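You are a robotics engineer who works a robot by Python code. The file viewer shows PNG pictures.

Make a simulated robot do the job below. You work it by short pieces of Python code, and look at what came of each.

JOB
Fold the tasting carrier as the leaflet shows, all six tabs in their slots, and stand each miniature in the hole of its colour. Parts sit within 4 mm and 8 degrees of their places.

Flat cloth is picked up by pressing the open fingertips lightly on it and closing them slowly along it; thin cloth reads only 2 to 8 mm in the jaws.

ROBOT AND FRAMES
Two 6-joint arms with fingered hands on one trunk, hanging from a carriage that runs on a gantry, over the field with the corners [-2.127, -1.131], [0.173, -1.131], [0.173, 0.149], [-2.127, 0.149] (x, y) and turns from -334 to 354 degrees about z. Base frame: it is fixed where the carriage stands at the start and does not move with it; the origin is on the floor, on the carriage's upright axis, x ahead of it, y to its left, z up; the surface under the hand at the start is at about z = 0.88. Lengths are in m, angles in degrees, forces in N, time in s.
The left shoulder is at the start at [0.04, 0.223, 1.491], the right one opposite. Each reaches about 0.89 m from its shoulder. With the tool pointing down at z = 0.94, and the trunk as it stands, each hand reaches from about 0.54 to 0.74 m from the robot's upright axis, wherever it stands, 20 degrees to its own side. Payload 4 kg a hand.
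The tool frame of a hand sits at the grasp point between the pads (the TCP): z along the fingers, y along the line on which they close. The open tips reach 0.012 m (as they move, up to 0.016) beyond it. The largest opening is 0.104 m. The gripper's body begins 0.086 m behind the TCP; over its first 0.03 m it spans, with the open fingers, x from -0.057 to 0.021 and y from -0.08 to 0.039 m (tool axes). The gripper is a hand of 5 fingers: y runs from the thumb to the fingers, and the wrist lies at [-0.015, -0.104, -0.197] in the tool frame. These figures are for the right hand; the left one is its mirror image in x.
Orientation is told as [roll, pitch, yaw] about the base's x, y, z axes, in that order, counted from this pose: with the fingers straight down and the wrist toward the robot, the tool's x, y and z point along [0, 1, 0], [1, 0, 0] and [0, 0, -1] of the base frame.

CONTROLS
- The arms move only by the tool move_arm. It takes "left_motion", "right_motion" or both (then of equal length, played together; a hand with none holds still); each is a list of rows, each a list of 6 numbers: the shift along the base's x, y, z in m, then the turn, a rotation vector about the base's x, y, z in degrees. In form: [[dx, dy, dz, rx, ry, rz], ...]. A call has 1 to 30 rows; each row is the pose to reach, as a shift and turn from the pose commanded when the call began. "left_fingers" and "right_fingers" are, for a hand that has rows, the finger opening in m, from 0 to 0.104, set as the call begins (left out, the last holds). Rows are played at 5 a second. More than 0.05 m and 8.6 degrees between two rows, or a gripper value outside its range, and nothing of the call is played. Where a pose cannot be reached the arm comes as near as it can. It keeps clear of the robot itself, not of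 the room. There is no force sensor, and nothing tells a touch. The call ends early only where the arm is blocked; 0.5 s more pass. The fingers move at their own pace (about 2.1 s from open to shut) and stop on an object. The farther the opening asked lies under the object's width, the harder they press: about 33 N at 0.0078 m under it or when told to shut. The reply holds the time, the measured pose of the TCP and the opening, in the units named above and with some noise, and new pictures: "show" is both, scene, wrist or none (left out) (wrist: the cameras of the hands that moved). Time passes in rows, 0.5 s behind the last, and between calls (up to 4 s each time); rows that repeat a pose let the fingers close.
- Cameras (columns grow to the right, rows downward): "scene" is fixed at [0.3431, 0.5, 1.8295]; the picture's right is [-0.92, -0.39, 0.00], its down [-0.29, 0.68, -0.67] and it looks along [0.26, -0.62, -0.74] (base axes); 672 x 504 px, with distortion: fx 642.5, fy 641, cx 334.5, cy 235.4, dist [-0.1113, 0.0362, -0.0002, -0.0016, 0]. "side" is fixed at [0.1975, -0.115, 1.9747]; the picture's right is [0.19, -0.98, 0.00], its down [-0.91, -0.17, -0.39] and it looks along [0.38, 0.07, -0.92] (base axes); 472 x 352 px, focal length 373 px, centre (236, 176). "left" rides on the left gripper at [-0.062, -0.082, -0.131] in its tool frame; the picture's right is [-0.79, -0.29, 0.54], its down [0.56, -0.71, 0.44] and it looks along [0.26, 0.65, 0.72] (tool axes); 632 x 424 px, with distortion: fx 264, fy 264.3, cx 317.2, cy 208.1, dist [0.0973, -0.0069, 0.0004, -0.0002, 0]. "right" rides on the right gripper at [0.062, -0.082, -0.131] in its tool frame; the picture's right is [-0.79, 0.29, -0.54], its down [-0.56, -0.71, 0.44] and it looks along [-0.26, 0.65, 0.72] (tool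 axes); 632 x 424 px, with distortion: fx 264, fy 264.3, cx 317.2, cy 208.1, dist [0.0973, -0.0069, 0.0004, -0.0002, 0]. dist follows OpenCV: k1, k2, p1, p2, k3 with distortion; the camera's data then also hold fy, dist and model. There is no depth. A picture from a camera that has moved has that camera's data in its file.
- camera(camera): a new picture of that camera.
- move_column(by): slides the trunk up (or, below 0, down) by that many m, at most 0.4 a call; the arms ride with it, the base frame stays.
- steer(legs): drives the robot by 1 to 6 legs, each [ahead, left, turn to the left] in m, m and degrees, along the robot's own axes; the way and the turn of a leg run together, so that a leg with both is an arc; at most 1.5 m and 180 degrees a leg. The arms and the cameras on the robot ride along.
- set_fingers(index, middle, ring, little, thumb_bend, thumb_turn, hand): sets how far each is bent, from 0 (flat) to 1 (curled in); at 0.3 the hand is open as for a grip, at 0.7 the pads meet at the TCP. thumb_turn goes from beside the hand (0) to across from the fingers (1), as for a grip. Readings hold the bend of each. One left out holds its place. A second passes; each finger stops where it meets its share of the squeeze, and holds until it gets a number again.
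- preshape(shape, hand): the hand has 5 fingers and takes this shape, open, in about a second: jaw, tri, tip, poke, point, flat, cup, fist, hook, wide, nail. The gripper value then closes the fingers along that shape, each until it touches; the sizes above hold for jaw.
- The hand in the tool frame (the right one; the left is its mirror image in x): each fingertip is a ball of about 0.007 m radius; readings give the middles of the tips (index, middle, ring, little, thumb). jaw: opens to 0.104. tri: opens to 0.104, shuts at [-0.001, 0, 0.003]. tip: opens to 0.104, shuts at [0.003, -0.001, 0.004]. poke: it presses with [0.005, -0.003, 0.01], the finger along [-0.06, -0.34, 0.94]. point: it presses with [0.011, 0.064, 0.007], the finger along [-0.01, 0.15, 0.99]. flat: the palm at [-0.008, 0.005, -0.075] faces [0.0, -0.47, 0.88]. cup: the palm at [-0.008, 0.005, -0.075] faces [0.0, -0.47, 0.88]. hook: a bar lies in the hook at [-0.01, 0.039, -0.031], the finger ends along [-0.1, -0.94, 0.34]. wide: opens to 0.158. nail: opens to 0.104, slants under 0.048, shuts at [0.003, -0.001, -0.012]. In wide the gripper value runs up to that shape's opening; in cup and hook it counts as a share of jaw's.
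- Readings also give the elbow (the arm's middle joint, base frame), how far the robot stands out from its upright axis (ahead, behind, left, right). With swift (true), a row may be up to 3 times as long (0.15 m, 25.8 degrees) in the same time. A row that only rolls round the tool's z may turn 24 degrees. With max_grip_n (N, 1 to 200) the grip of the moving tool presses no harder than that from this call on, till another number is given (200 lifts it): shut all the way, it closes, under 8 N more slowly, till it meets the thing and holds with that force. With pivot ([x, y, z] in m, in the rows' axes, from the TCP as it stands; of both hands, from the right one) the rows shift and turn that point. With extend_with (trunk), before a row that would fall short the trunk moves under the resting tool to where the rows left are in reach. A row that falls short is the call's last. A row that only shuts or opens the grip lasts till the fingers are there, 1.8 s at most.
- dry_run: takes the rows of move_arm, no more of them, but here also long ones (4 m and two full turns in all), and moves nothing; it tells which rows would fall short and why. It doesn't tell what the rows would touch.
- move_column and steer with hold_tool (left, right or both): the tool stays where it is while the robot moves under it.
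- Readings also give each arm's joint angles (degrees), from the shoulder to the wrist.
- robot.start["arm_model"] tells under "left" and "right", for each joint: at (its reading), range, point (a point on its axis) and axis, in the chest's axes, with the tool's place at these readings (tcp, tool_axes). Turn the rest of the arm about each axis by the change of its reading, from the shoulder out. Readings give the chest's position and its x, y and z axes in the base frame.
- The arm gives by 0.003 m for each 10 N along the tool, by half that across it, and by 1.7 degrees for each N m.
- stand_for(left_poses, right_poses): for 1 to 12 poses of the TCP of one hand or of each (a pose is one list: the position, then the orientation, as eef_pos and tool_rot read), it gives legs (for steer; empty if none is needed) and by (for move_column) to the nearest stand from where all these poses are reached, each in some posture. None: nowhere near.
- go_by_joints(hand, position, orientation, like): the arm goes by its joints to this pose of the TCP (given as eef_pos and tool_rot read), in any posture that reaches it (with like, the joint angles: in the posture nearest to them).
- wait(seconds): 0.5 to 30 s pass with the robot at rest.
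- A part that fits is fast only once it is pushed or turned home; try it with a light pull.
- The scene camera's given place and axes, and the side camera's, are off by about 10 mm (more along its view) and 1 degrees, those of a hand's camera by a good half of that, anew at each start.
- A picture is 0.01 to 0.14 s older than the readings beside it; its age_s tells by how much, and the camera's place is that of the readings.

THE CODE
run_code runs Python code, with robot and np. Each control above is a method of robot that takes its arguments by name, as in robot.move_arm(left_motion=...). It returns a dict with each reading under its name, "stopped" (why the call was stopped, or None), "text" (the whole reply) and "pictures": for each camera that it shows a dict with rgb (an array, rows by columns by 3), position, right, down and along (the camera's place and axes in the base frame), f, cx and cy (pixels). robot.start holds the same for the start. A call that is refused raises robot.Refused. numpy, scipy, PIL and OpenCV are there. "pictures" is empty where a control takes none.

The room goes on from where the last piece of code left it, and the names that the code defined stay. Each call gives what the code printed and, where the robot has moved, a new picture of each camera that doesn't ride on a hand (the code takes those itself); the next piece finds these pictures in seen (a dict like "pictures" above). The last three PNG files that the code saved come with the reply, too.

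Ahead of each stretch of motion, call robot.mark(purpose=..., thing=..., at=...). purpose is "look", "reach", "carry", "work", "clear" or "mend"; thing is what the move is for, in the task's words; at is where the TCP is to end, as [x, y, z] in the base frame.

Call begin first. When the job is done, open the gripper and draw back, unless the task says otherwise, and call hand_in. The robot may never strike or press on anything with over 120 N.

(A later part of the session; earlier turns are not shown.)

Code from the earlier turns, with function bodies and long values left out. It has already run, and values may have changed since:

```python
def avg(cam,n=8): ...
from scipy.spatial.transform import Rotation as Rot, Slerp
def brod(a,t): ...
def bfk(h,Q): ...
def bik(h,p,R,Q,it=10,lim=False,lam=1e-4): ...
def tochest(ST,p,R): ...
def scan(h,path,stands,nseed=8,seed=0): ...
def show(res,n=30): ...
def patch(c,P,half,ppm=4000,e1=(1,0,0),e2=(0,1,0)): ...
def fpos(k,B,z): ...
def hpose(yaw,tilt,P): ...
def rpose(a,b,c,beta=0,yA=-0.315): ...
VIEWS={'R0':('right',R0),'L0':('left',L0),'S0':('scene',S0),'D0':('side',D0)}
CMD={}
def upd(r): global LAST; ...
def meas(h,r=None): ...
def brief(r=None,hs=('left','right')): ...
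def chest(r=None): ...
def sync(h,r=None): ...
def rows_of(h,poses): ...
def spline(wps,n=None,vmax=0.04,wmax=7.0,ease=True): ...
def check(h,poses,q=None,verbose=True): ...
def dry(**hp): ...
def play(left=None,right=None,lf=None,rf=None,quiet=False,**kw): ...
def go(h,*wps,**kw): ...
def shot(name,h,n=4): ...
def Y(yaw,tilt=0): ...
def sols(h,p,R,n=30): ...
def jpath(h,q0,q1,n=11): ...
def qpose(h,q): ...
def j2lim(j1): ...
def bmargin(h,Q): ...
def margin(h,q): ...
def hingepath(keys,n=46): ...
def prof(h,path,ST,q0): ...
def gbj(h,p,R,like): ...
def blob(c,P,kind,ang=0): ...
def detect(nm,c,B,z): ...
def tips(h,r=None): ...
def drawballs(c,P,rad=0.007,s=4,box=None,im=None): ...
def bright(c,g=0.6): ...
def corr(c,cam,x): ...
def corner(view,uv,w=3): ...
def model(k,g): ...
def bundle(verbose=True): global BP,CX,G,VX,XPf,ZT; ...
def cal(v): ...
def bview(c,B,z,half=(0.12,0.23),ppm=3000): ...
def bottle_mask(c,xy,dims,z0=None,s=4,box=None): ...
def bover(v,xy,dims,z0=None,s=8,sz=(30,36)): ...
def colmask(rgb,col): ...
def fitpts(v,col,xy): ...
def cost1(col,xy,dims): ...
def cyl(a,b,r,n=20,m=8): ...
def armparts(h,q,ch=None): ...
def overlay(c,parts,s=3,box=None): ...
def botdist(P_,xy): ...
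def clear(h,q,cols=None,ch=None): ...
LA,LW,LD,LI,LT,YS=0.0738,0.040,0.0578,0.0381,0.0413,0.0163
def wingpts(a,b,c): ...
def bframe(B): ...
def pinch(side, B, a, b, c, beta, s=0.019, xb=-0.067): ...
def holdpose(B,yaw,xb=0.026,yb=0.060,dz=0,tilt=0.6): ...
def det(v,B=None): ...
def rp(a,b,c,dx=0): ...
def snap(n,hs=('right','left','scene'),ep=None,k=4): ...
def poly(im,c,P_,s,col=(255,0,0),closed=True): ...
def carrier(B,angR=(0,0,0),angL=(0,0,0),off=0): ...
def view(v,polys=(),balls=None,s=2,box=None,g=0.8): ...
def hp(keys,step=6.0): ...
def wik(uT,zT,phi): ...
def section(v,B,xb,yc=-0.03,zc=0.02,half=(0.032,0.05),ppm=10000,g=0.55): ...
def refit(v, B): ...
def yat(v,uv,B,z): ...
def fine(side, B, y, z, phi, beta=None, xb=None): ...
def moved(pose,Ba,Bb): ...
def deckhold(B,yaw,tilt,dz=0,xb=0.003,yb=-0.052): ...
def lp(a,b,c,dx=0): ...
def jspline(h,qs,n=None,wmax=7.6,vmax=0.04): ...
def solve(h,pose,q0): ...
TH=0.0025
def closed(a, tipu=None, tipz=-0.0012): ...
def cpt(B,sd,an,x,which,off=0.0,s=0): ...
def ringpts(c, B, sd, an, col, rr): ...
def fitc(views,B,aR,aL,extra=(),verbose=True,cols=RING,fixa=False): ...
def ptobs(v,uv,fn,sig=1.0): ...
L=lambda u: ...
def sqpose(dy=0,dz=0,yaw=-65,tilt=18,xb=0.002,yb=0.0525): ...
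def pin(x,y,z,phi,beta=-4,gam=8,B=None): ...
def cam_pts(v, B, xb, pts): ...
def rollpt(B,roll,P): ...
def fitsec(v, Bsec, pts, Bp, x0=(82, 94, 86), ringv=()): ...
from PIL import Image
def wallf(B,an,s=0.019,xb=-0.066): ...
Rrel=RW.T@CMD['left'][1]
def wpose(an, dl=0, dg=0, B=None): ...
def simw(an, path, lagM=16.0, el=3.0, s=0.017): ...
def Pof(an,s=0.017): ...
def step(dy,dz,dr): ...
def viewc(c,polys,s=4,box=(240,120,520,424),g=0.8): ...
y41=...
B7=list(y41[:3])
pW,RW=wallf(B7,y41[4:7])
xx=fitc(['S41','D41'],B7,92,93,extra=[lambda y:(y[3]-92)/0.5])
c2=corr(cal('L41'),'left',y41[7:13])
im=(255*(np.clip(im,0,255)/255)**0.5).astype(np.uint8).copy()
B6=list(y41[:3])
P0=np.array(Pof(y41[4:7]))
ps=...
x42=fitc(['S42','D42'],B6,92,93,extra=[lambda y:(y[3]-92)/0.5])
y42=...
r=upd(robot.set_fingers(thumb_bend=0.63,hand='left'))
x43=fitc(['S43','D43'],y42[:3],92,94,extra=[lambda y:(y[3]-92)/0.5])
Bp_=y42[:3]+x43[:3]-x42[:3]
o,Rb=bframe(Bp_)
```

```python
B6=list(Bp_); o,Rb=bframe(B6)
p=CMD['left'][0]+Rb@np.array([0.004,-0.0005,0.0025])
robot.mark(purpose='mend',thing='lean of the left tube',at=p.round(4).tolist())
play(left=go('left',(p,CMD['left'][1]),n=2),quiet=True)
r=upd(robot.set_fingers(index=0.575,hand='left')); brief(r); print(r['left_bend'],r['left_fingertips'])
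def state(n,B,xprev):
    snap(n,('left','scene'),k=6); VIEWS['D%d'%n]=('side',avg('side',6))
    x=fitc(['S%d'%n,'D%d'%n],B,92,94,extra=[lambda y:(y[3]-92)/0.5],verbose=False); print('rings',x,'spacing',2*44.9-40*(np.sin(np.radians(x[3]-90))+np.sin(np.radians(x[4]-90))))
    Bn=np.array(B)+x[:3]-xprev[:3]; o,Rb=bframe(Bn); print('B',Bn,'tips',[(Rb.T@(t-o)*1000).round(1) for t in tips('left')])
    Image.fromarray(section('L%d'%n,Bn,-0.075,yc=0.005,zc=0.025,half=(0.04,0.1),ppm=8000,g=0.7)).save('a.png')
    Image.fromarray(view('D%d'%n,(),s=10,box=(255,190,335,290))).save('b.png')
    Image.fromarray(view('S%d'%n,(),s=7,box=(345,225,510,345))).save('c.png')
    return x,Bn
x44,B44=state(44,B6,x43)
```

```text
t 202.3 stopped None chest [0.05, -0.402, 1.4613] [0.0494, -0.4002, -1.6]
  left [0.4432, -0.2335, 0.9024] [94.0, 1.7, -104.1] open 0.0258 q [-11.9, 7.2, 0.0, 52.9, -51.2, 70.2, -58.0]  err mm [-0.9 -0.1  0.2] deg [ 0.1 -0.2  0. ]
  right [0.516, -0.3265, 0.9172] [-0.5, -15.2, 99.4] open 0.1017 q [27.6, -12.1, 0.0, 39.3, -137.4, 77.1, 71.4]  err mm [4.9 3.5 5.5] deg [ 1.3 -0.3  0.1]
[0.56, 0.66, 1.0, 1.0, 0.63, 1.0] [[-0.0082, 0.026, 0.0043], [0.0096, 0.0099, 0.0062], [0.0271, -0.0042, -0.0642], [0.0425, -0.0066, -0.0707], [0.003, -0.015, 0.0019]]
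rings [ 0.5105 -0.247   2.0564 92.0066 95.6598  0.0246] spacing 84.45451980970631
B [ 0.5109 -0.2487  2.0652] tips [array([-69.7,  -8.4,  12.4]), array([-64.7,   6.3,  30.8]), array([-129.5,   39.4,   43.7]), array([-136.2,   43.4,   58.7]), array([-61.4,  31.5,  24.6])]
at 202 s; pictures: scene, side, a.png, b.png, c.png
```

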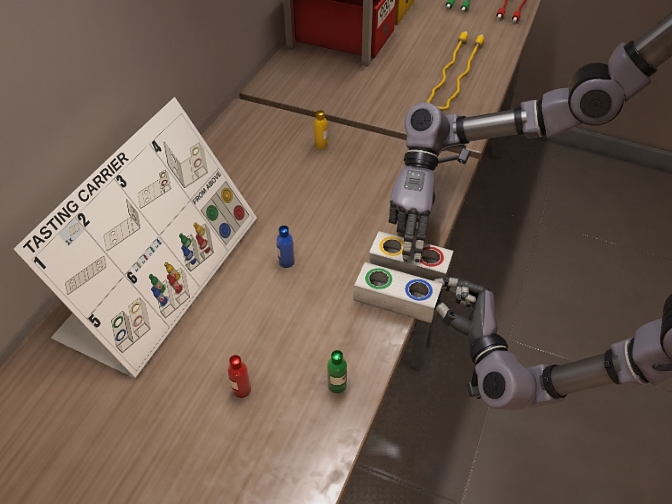

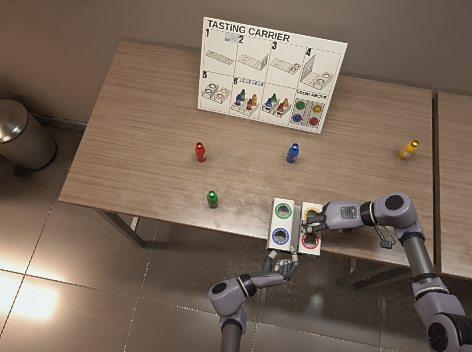

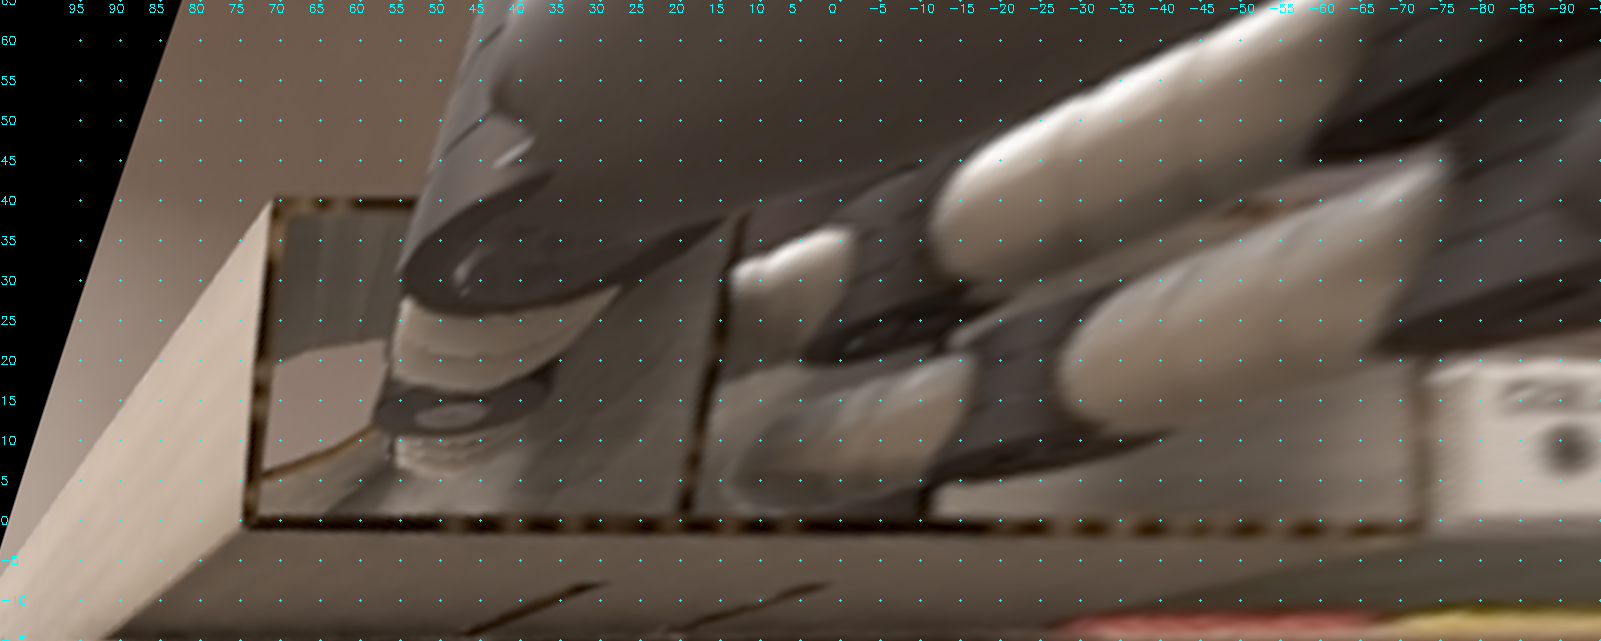

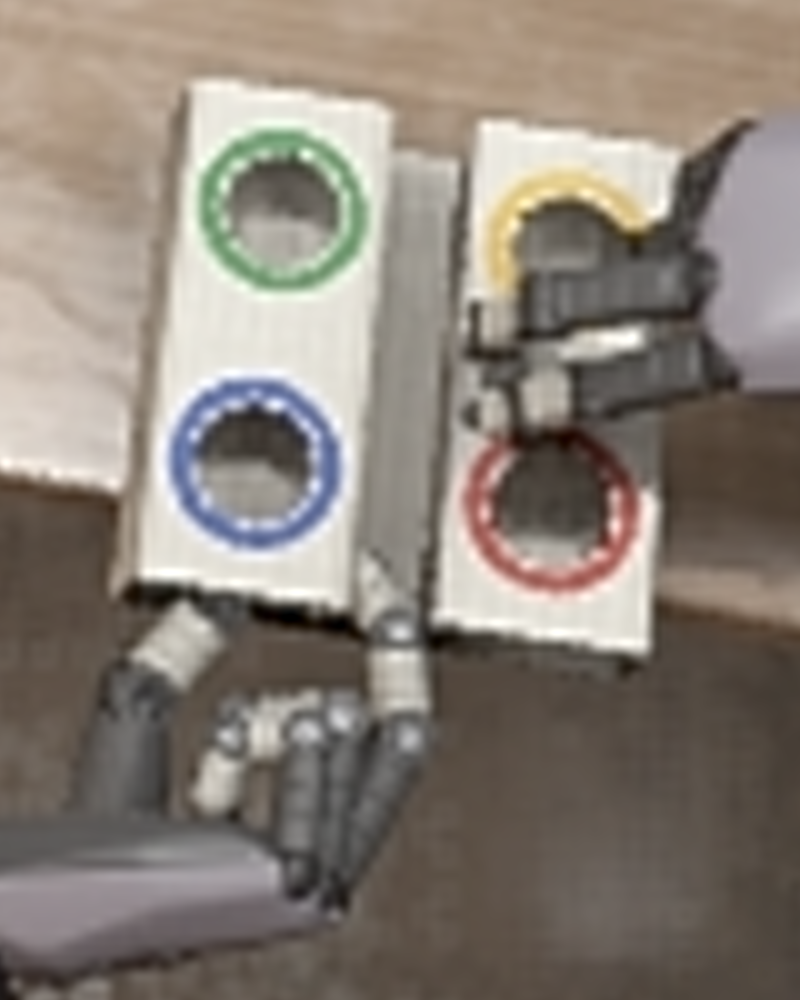

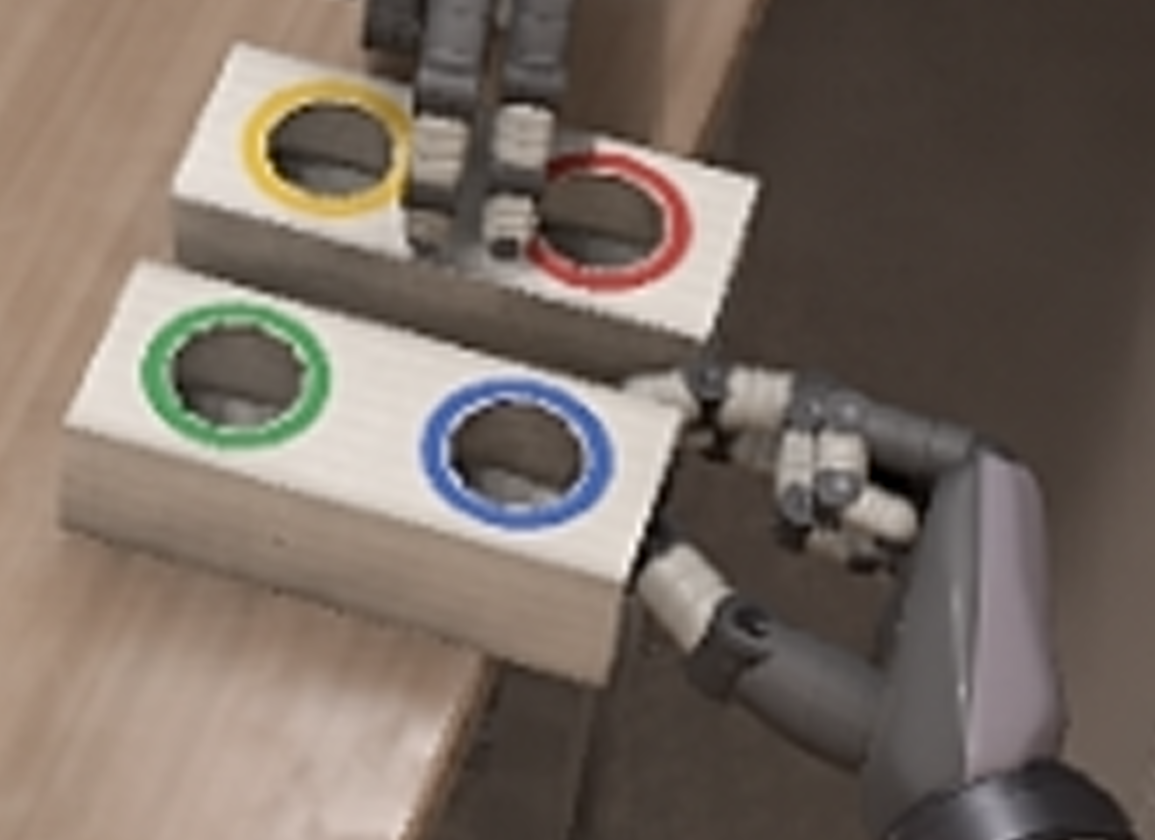

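```python
r=upd(robot.set_fingers(middle=0.75,hand='left')); brief(r); print(r['left_bend'],r['left_fingertips'])
x45,B45=state(45,B44,x44)
```

```text
t 203.6 stopped None chest [0.0501, -0.4024, 1.4613] [0.0494, -0.4002, -1.6]
  left [0.4449, -0.2338, 0.9035] [94.0, 1.7, -104.2] open 0.0224 q [-11.8, 7.2, 0.0, 52.9, -51.4, 70.1, -57.9]  err mm [ 0.8 -0.4  1.3] deg [ 0.1 -0.2 -0.1]
  right [0.5155, -0.3277, 0.9181] [-0.4, -15.1, 99.4] open 0.1014 q [27.6, -12.1, 0.0, 39.3, -137.5, 77.0, 71.4]  err mm [4.4 2.3 6.4] deg [ 1.1 -0.2  0.1]
[0.6, 0.7, 1.0, 1.0, 0.63, 1.0] [[-0.0067, 0.0214, 0.0032], [0.0097, 0.0079, 0.0046], [0.0271, -0.0042, -0.0642], [0.0425, -0.0066, -0.0707], [0.003, -0.015, 0.0019]]
rings [ 0.5106 -0.2468  1.9447 92.0059 95.4573  0.0246] spacing 84.5956938381847
B [ 0.511  -0.2485  1.9535] tips [array([-67.9,  -4.4,  15.1]), array([-64.1,   8. ,  31.9]), array([-127.9,   38.7,   44.8]), array([-134.6,   42.7,   59.8]), array([-59.8,  30.8,  25.7])]
at 204 s; pictures: scene, side, a.png, b.png, c.png
```

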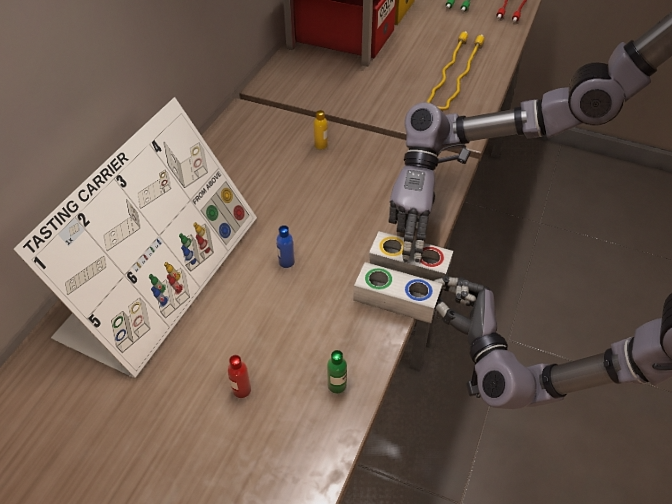

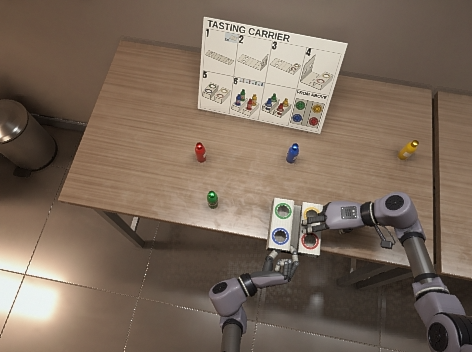

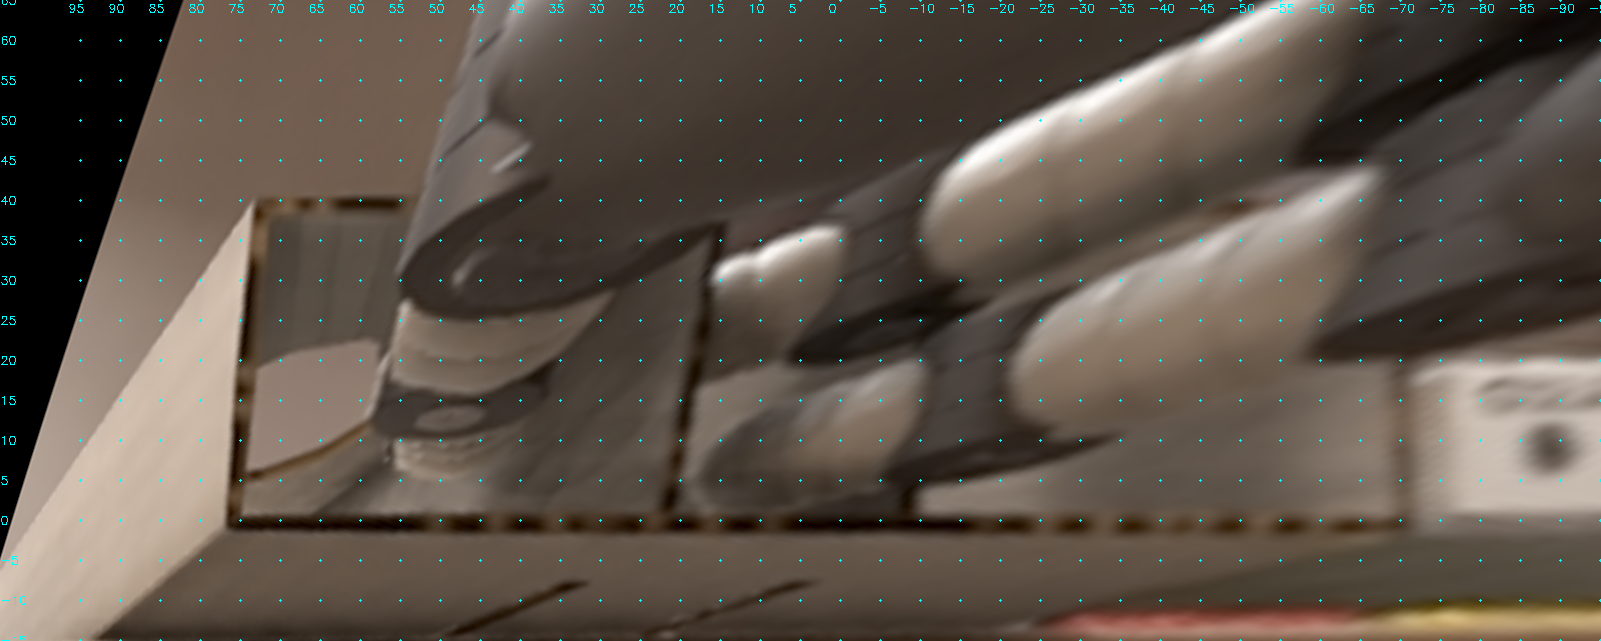

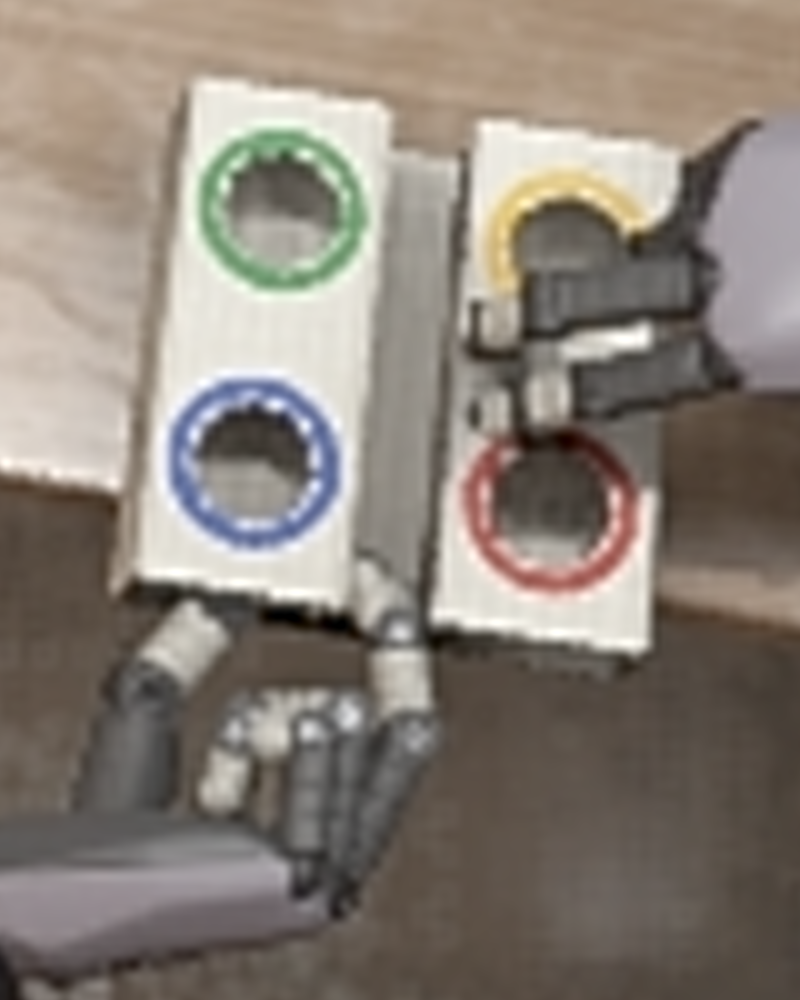

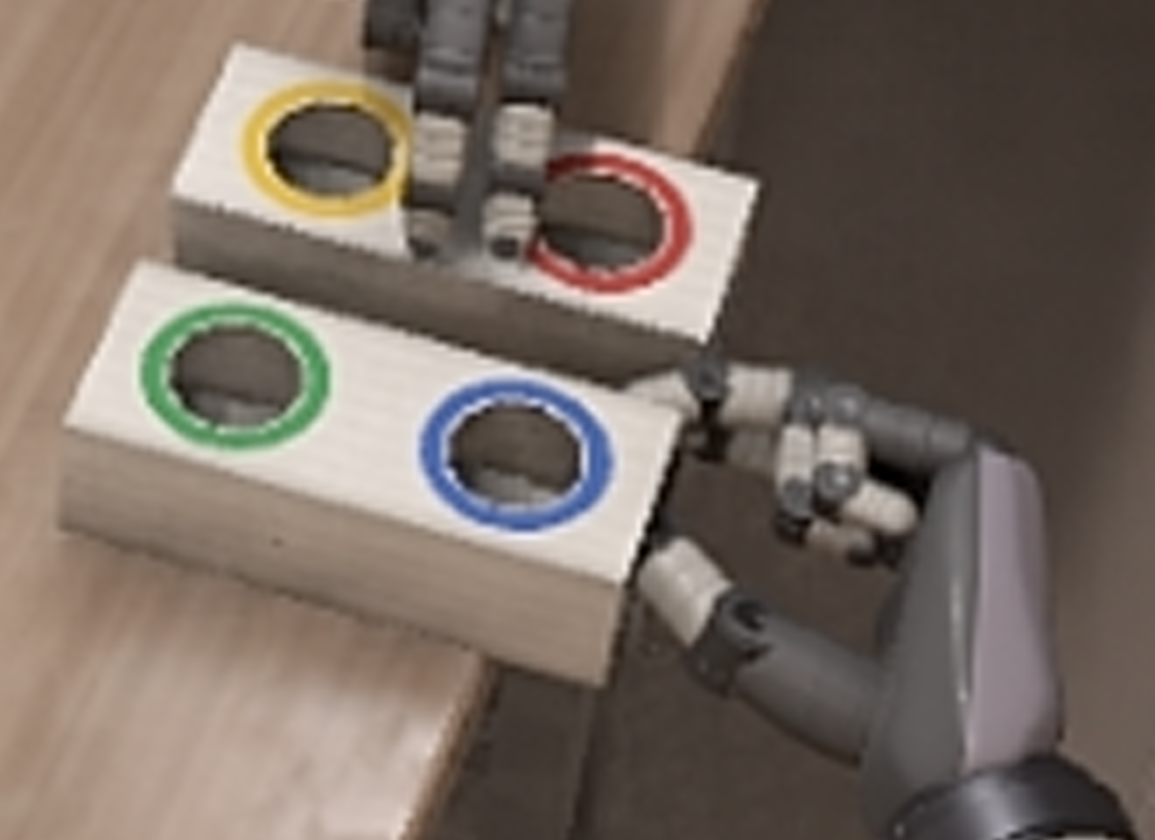

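```python
r=upd(robot.set_fingers(index=0.545,hand='left')); brief(r); print(r['left_bend'],r['left_fingertips'])
x46,B46=state(46,B45,x45)
```

```text
t 204.9 stopped None chest [0.0501, -0.4019, 1.4613] [0.0494, -0.4002, -1.6]
  left [0.4438, -0.2312, 0.9027] [94.1, 1.8, -104.2] open 0.0273 q [-11.9, 7.2, 0.0, 53.1, -51.3, 70.0, -57.9]  err mm [-0.3  2.2  0.5] deg [ 0.2 -0.4 -0.1]
  right [0.5144, -0.3268, 0.9178] [-0.4, -15.2, 99.4] open 0.1008 q [27.6, -12.1, 0.0, 39.2, -137.5, 77.0, 71.4]  err mm [3.3 3.2 6.1] deg [ 1.2 -0.2  0.1]
[0.57, 0.67, 1.0, 1.0, 0.63, 1.0] [[-0.0078, 0.0251, 0.0014], [0.0098, 0.0099, 0.0049], [0.0271, -0.0042, -0.0642], [0.0425, -0.0066, -0.0707], [0.003, -0.015, 0.0019]]
rings [ 0.5105 -0.2471  2.8001 92.0094 94.9746  0.0246] spacing 84.92890346798745
B [ 0.5109 -0.2488  2.8089] tips [array([-71.6,  -3.4,  12.9]), array([-65.1,   9.9,  31.2]), array([-128.2,   43.6,   43.9]), array([-134.9,   47.6,   58.9]), array([-60.2,  34.7,  25. ])]
at 205 s; pictures: scene, side, a.png, b.png, c.png
```

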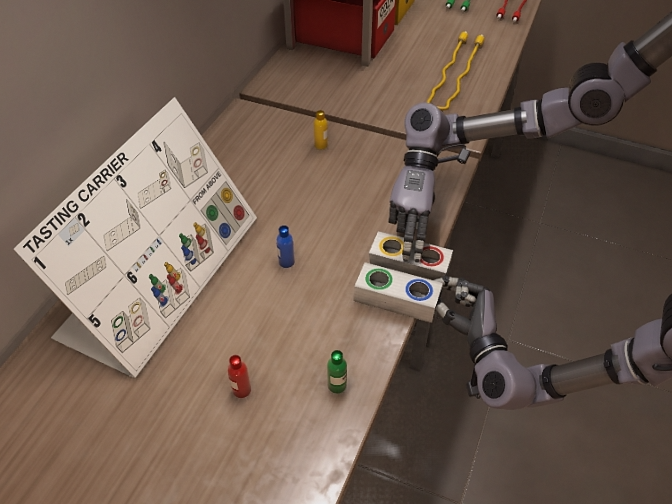

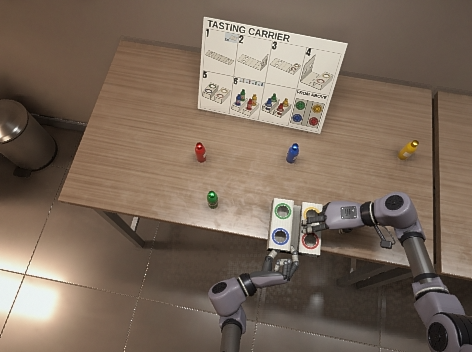

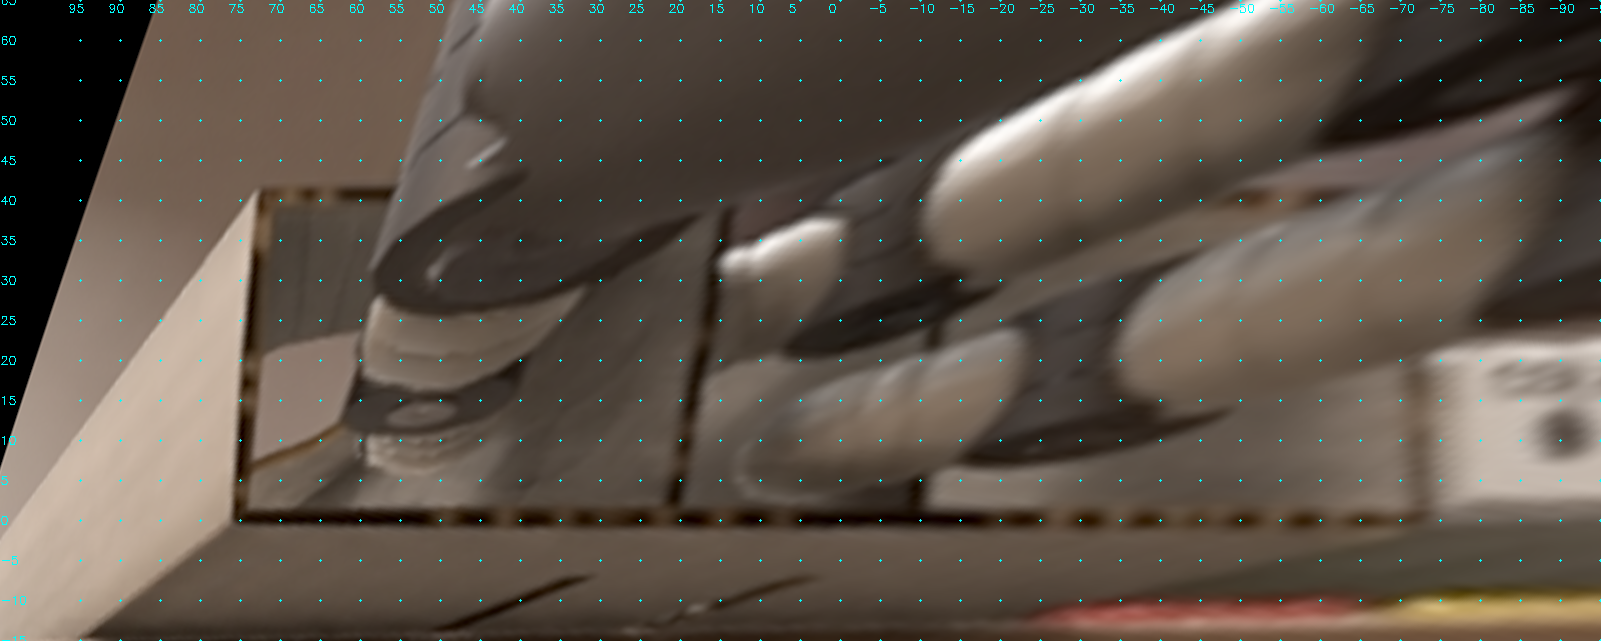

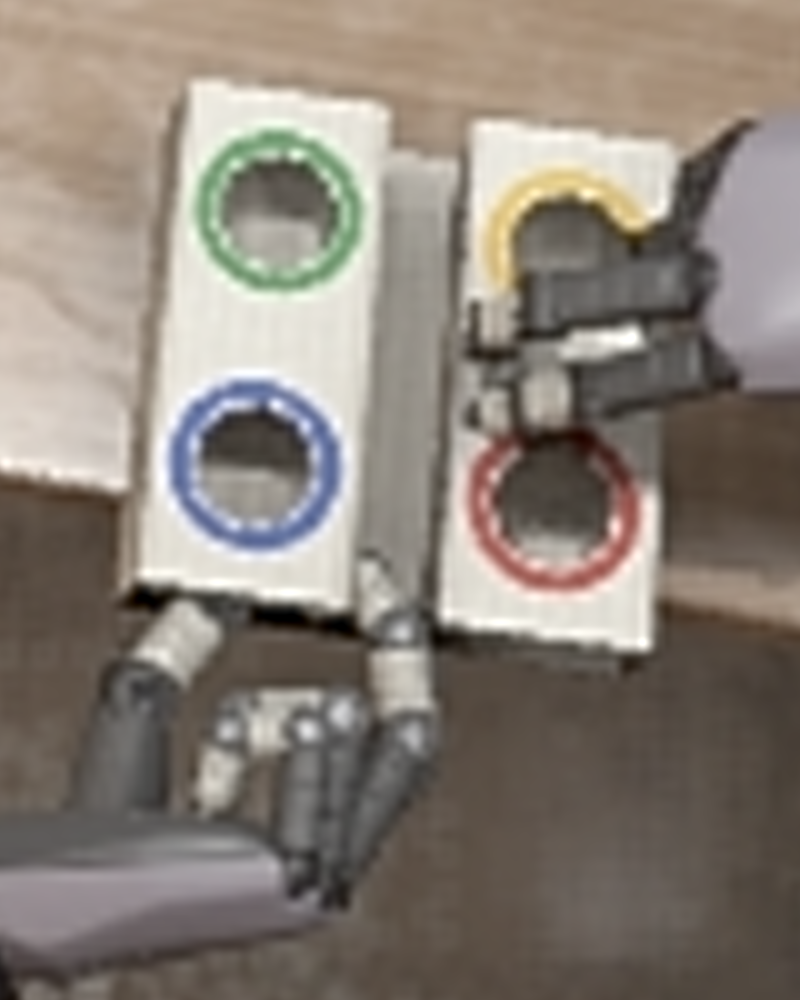

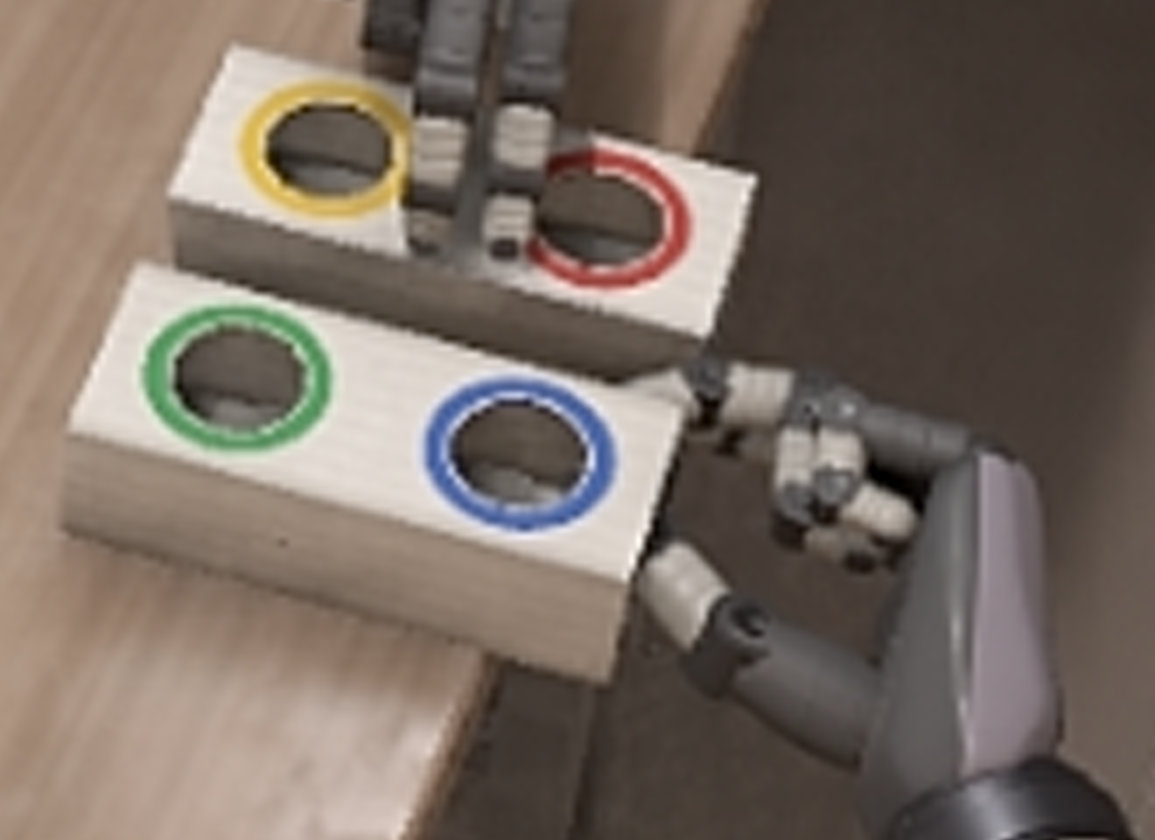

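```python
B6=list(B46); o,Rb=bframe(B6); C37=CMD['left']; Pw=o+Rb@np.array([-0.068,0.002,0.020])
ps=[step(0.0003*t,0.001*t,-10*t) for t in (0.15,0.4,0.65,0.88,1)]
check('left',ps)
robot.mark(purpose='mend',thing='lean of the left tube',at=ps[-1][0].round(4).tolist())
r=play(left=ps); print(r['left_bend'],r['left_fingertips'])
x47,B47=state(47,B46,x46)
```

```text
left n 5 min margin [ 55.  17.  39. 114.  35. 113.] max step 2.9 err 0.0 end [ -7.   6.   0.  41. -46.  80. -59.]
t 206.3 stopped None chest [0.05, -0.4022, 1.4613] [0.0494, -0.4002, -1.6]
  left [0.4442, -0.234, 0.9006] [96.7, -7.4, -104.7] open 0.0287 q [-7.1, 6.0, 0.0, 41.9, -46.7, 80.1, -58.6]  err mm [ 0.1 -0.8  0.3] deg [ 0.6 -0.1 -0.4]
  right [0.515, -0.3265, 0.9172] [-0.5, -15.1, 99.3] open 0.1014 q [27.6, -12.1, 0.0, 39.4, -137.4, 77.0, 71.4]  err mm [3.9 3.5 5.5] deg [ 1.2 -0.3 -0. ]
[0.55, 0.63, 1.0, 1.0, 0.63, 1.0] [[-0.0083, 0.0283, 0.0012], [0.0103, 0.0141, 0.0061], [0.0271, -0.0042, -0.0642], [0.0425, -0.0066, -0.0707], [0.003, -0.015, 0.0019]]
rings [ 0.5102 -0.2483  5.5569 92.0092 94.6797  0.0247] spacing 85.13418413874862
B [ 0.5106 -0.2501  5.5657] tips [array([-72.6,  -5.6,  14.9]), array([-64.3,   9. ,  31.9]), array([-125. ,   51.9,   38. ]), array([-131.3,   58.7,   52.1]), array([-57.8,  36.2,  20.5])]
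at 206 s; pictures: scene, side, a.png, b.png, c.png
```

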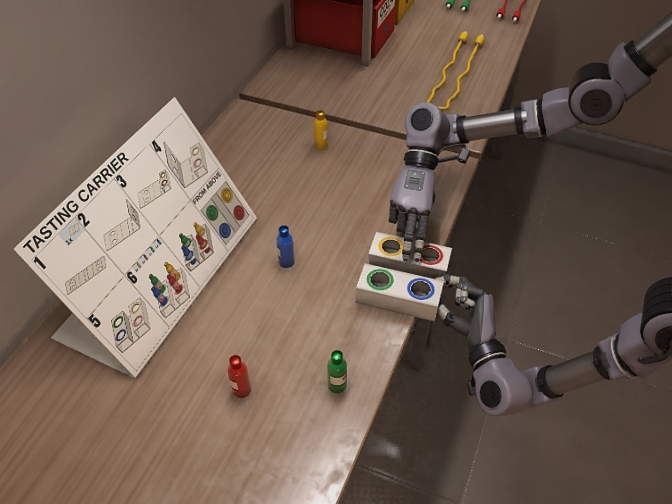

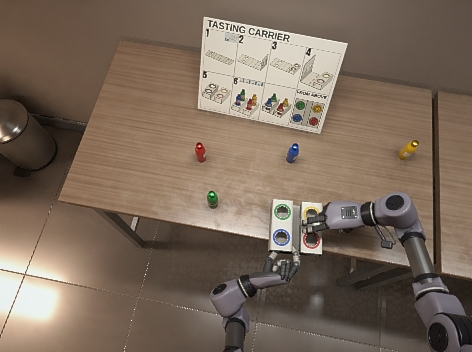

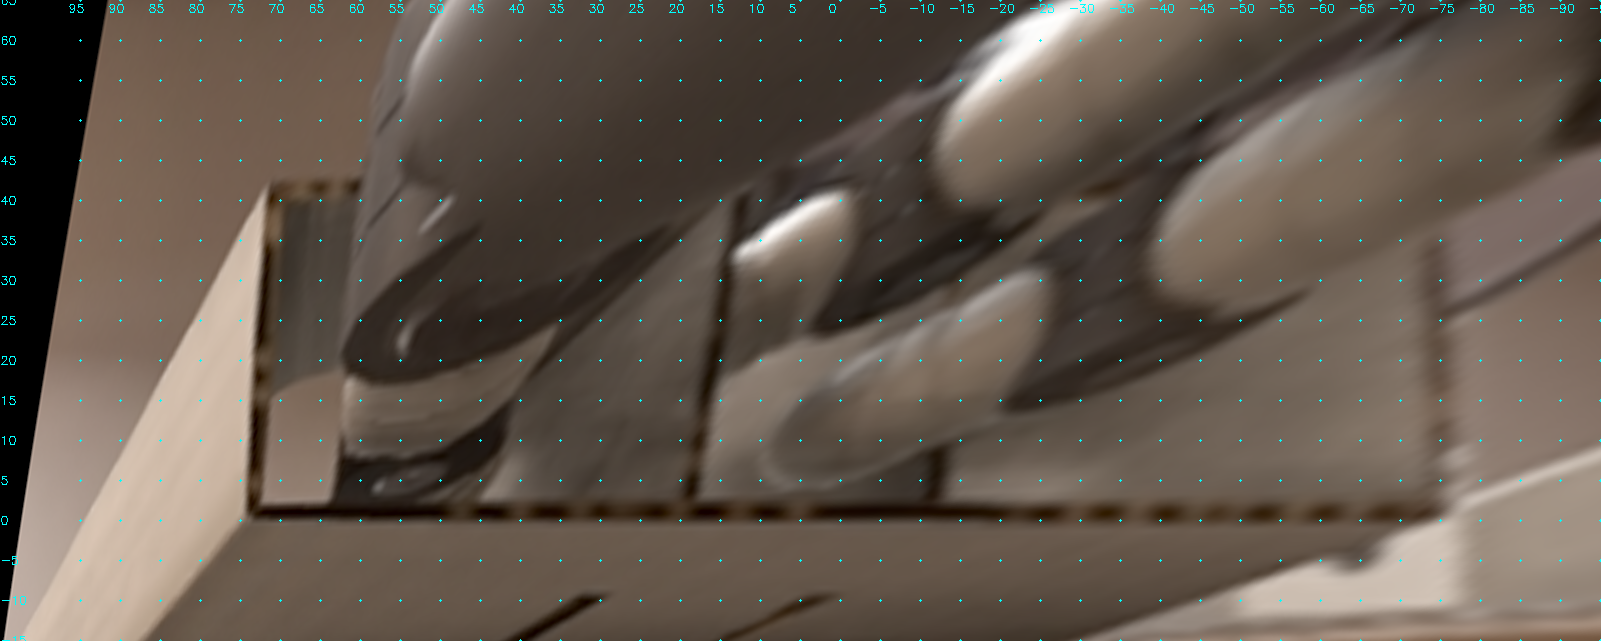

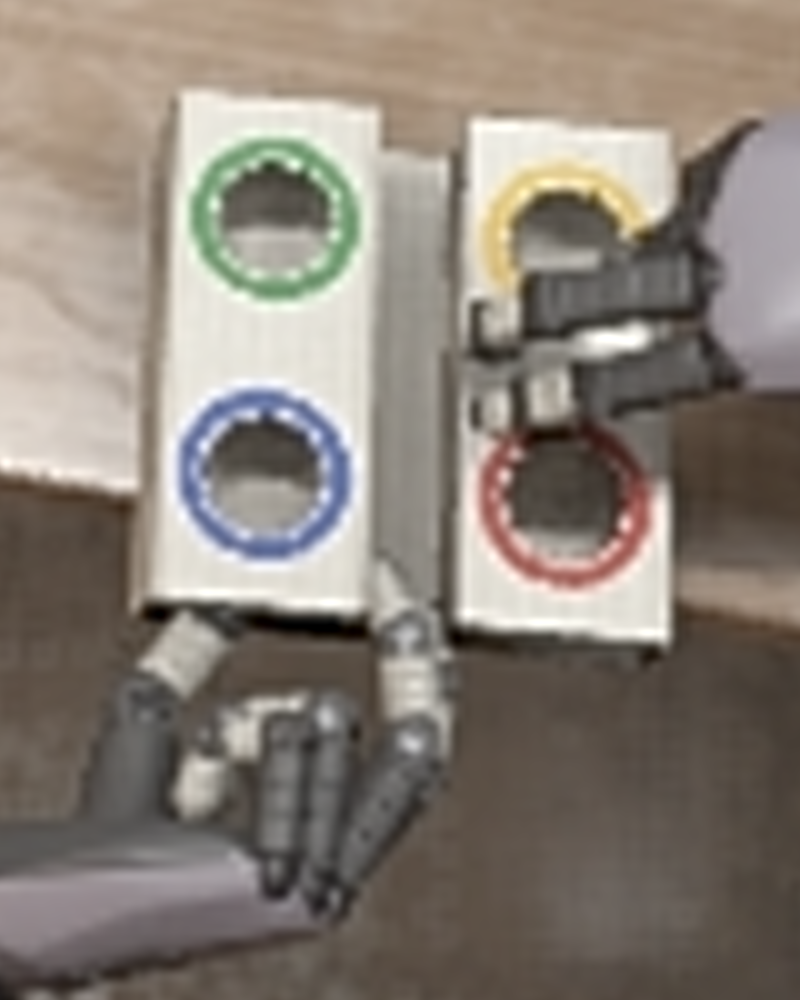

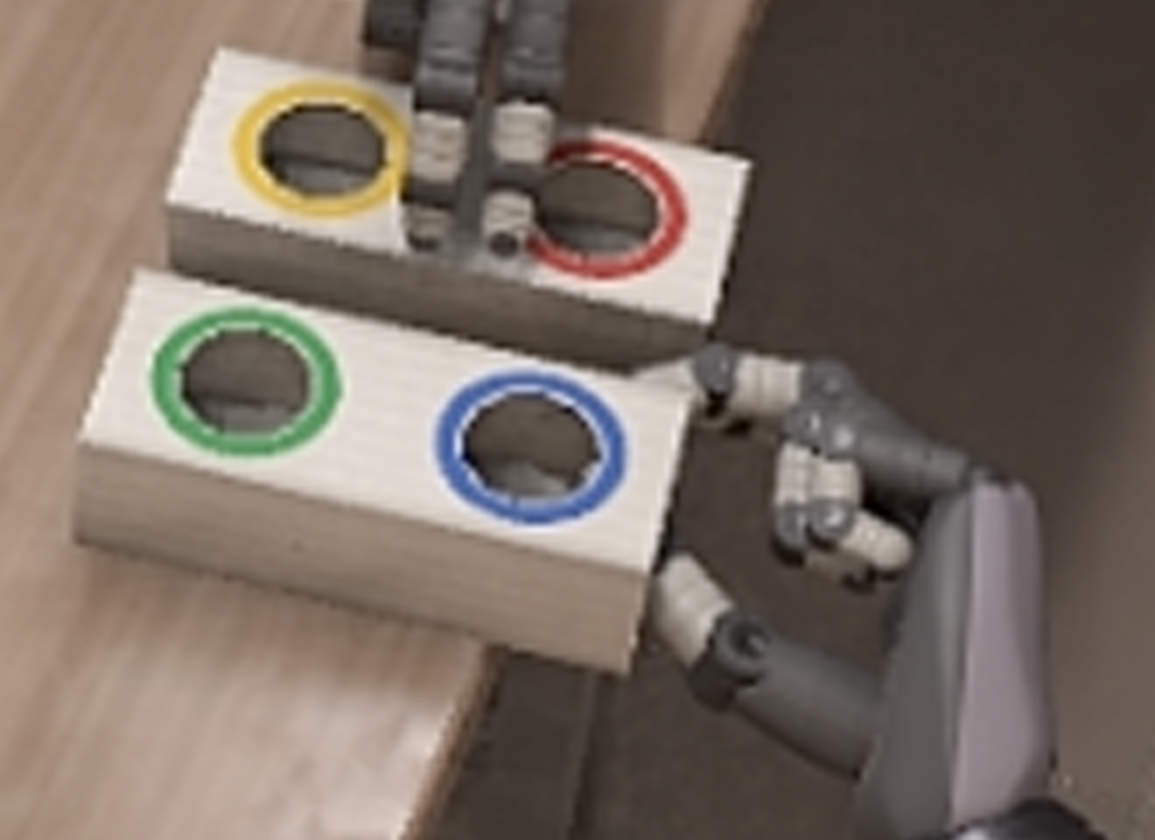

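```python
r=upd(robot.set_fingers(middle=0.80,hand='left')); print(r['left_bend'],r['left_fingertips'])
r=upd(robot.wait(seconds=2.5)); brief(r); print(r['left_bend'],r['left_fingertips'])
x48,B48=state(48,B47,x47)
```

```text
[0.55, 0.64, 1.0, 1.0, 0.63, 1.0] [[-0.0077, 0.0283, 0.0028], [0.0103, 0.0141, 0.0061], [0.0271, -0.0042, -0.0642], [0.0425, -0.0066, -0.0707], [0.003, -0.015, 0.0019]]
t 209.7 stopped None chest [0.05, -0.4022, 1.4613] [0.0494, -0.4002, -1.6]
  left [0.4444, -0.234, 0.9007] [96.6, -7.4, -104.7] open 0.0292 q [-7.1, 6.0, 0.0, 42.0, -46.7, 80.0, -58.5]  err mm [ 0.3 -0.8  0.4] deg [ 0.6 -0.  -0.4]
  right [0.5152, -0.327, 0.9169] [-0.5, -15.0, 99.2] open 0.1013 q [27.6, -12.1, 0.0, 39.4, -137.4, 76.9, 71.5]  err mm [4.1 3.  5.2] deg [ 1.1 -0.3 -0.1]
[0.55, 0.64, 1.0, 1.0, 0.63, 1.0] [[-0.0077, 0.0283, 0.0028], [0.0103, 0.0141, 0.0061], [0.0271, -0.0042, -0.0642], [0.0425, -0.0066, -0.0707], [0.003, -0.015, 0.0019]]
rings [ 0.5104 -0.2481  6.0787 92.0077 94.5372  0.0247] spacing 85.2343930718738
B [ 0.5109 -0.2498  6.0875] tips [array([-71.3,  -5.6,  15.7]), array([-64.3,   9.3,  32. ]), array([-124.6,   52.8,   38.2]), array([-130.8,   59.7,   52.3]), array([-57.5,  36.5,  20.6])]
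at 210 s; pictures: scene, side, a.png, b.png, c.png
```

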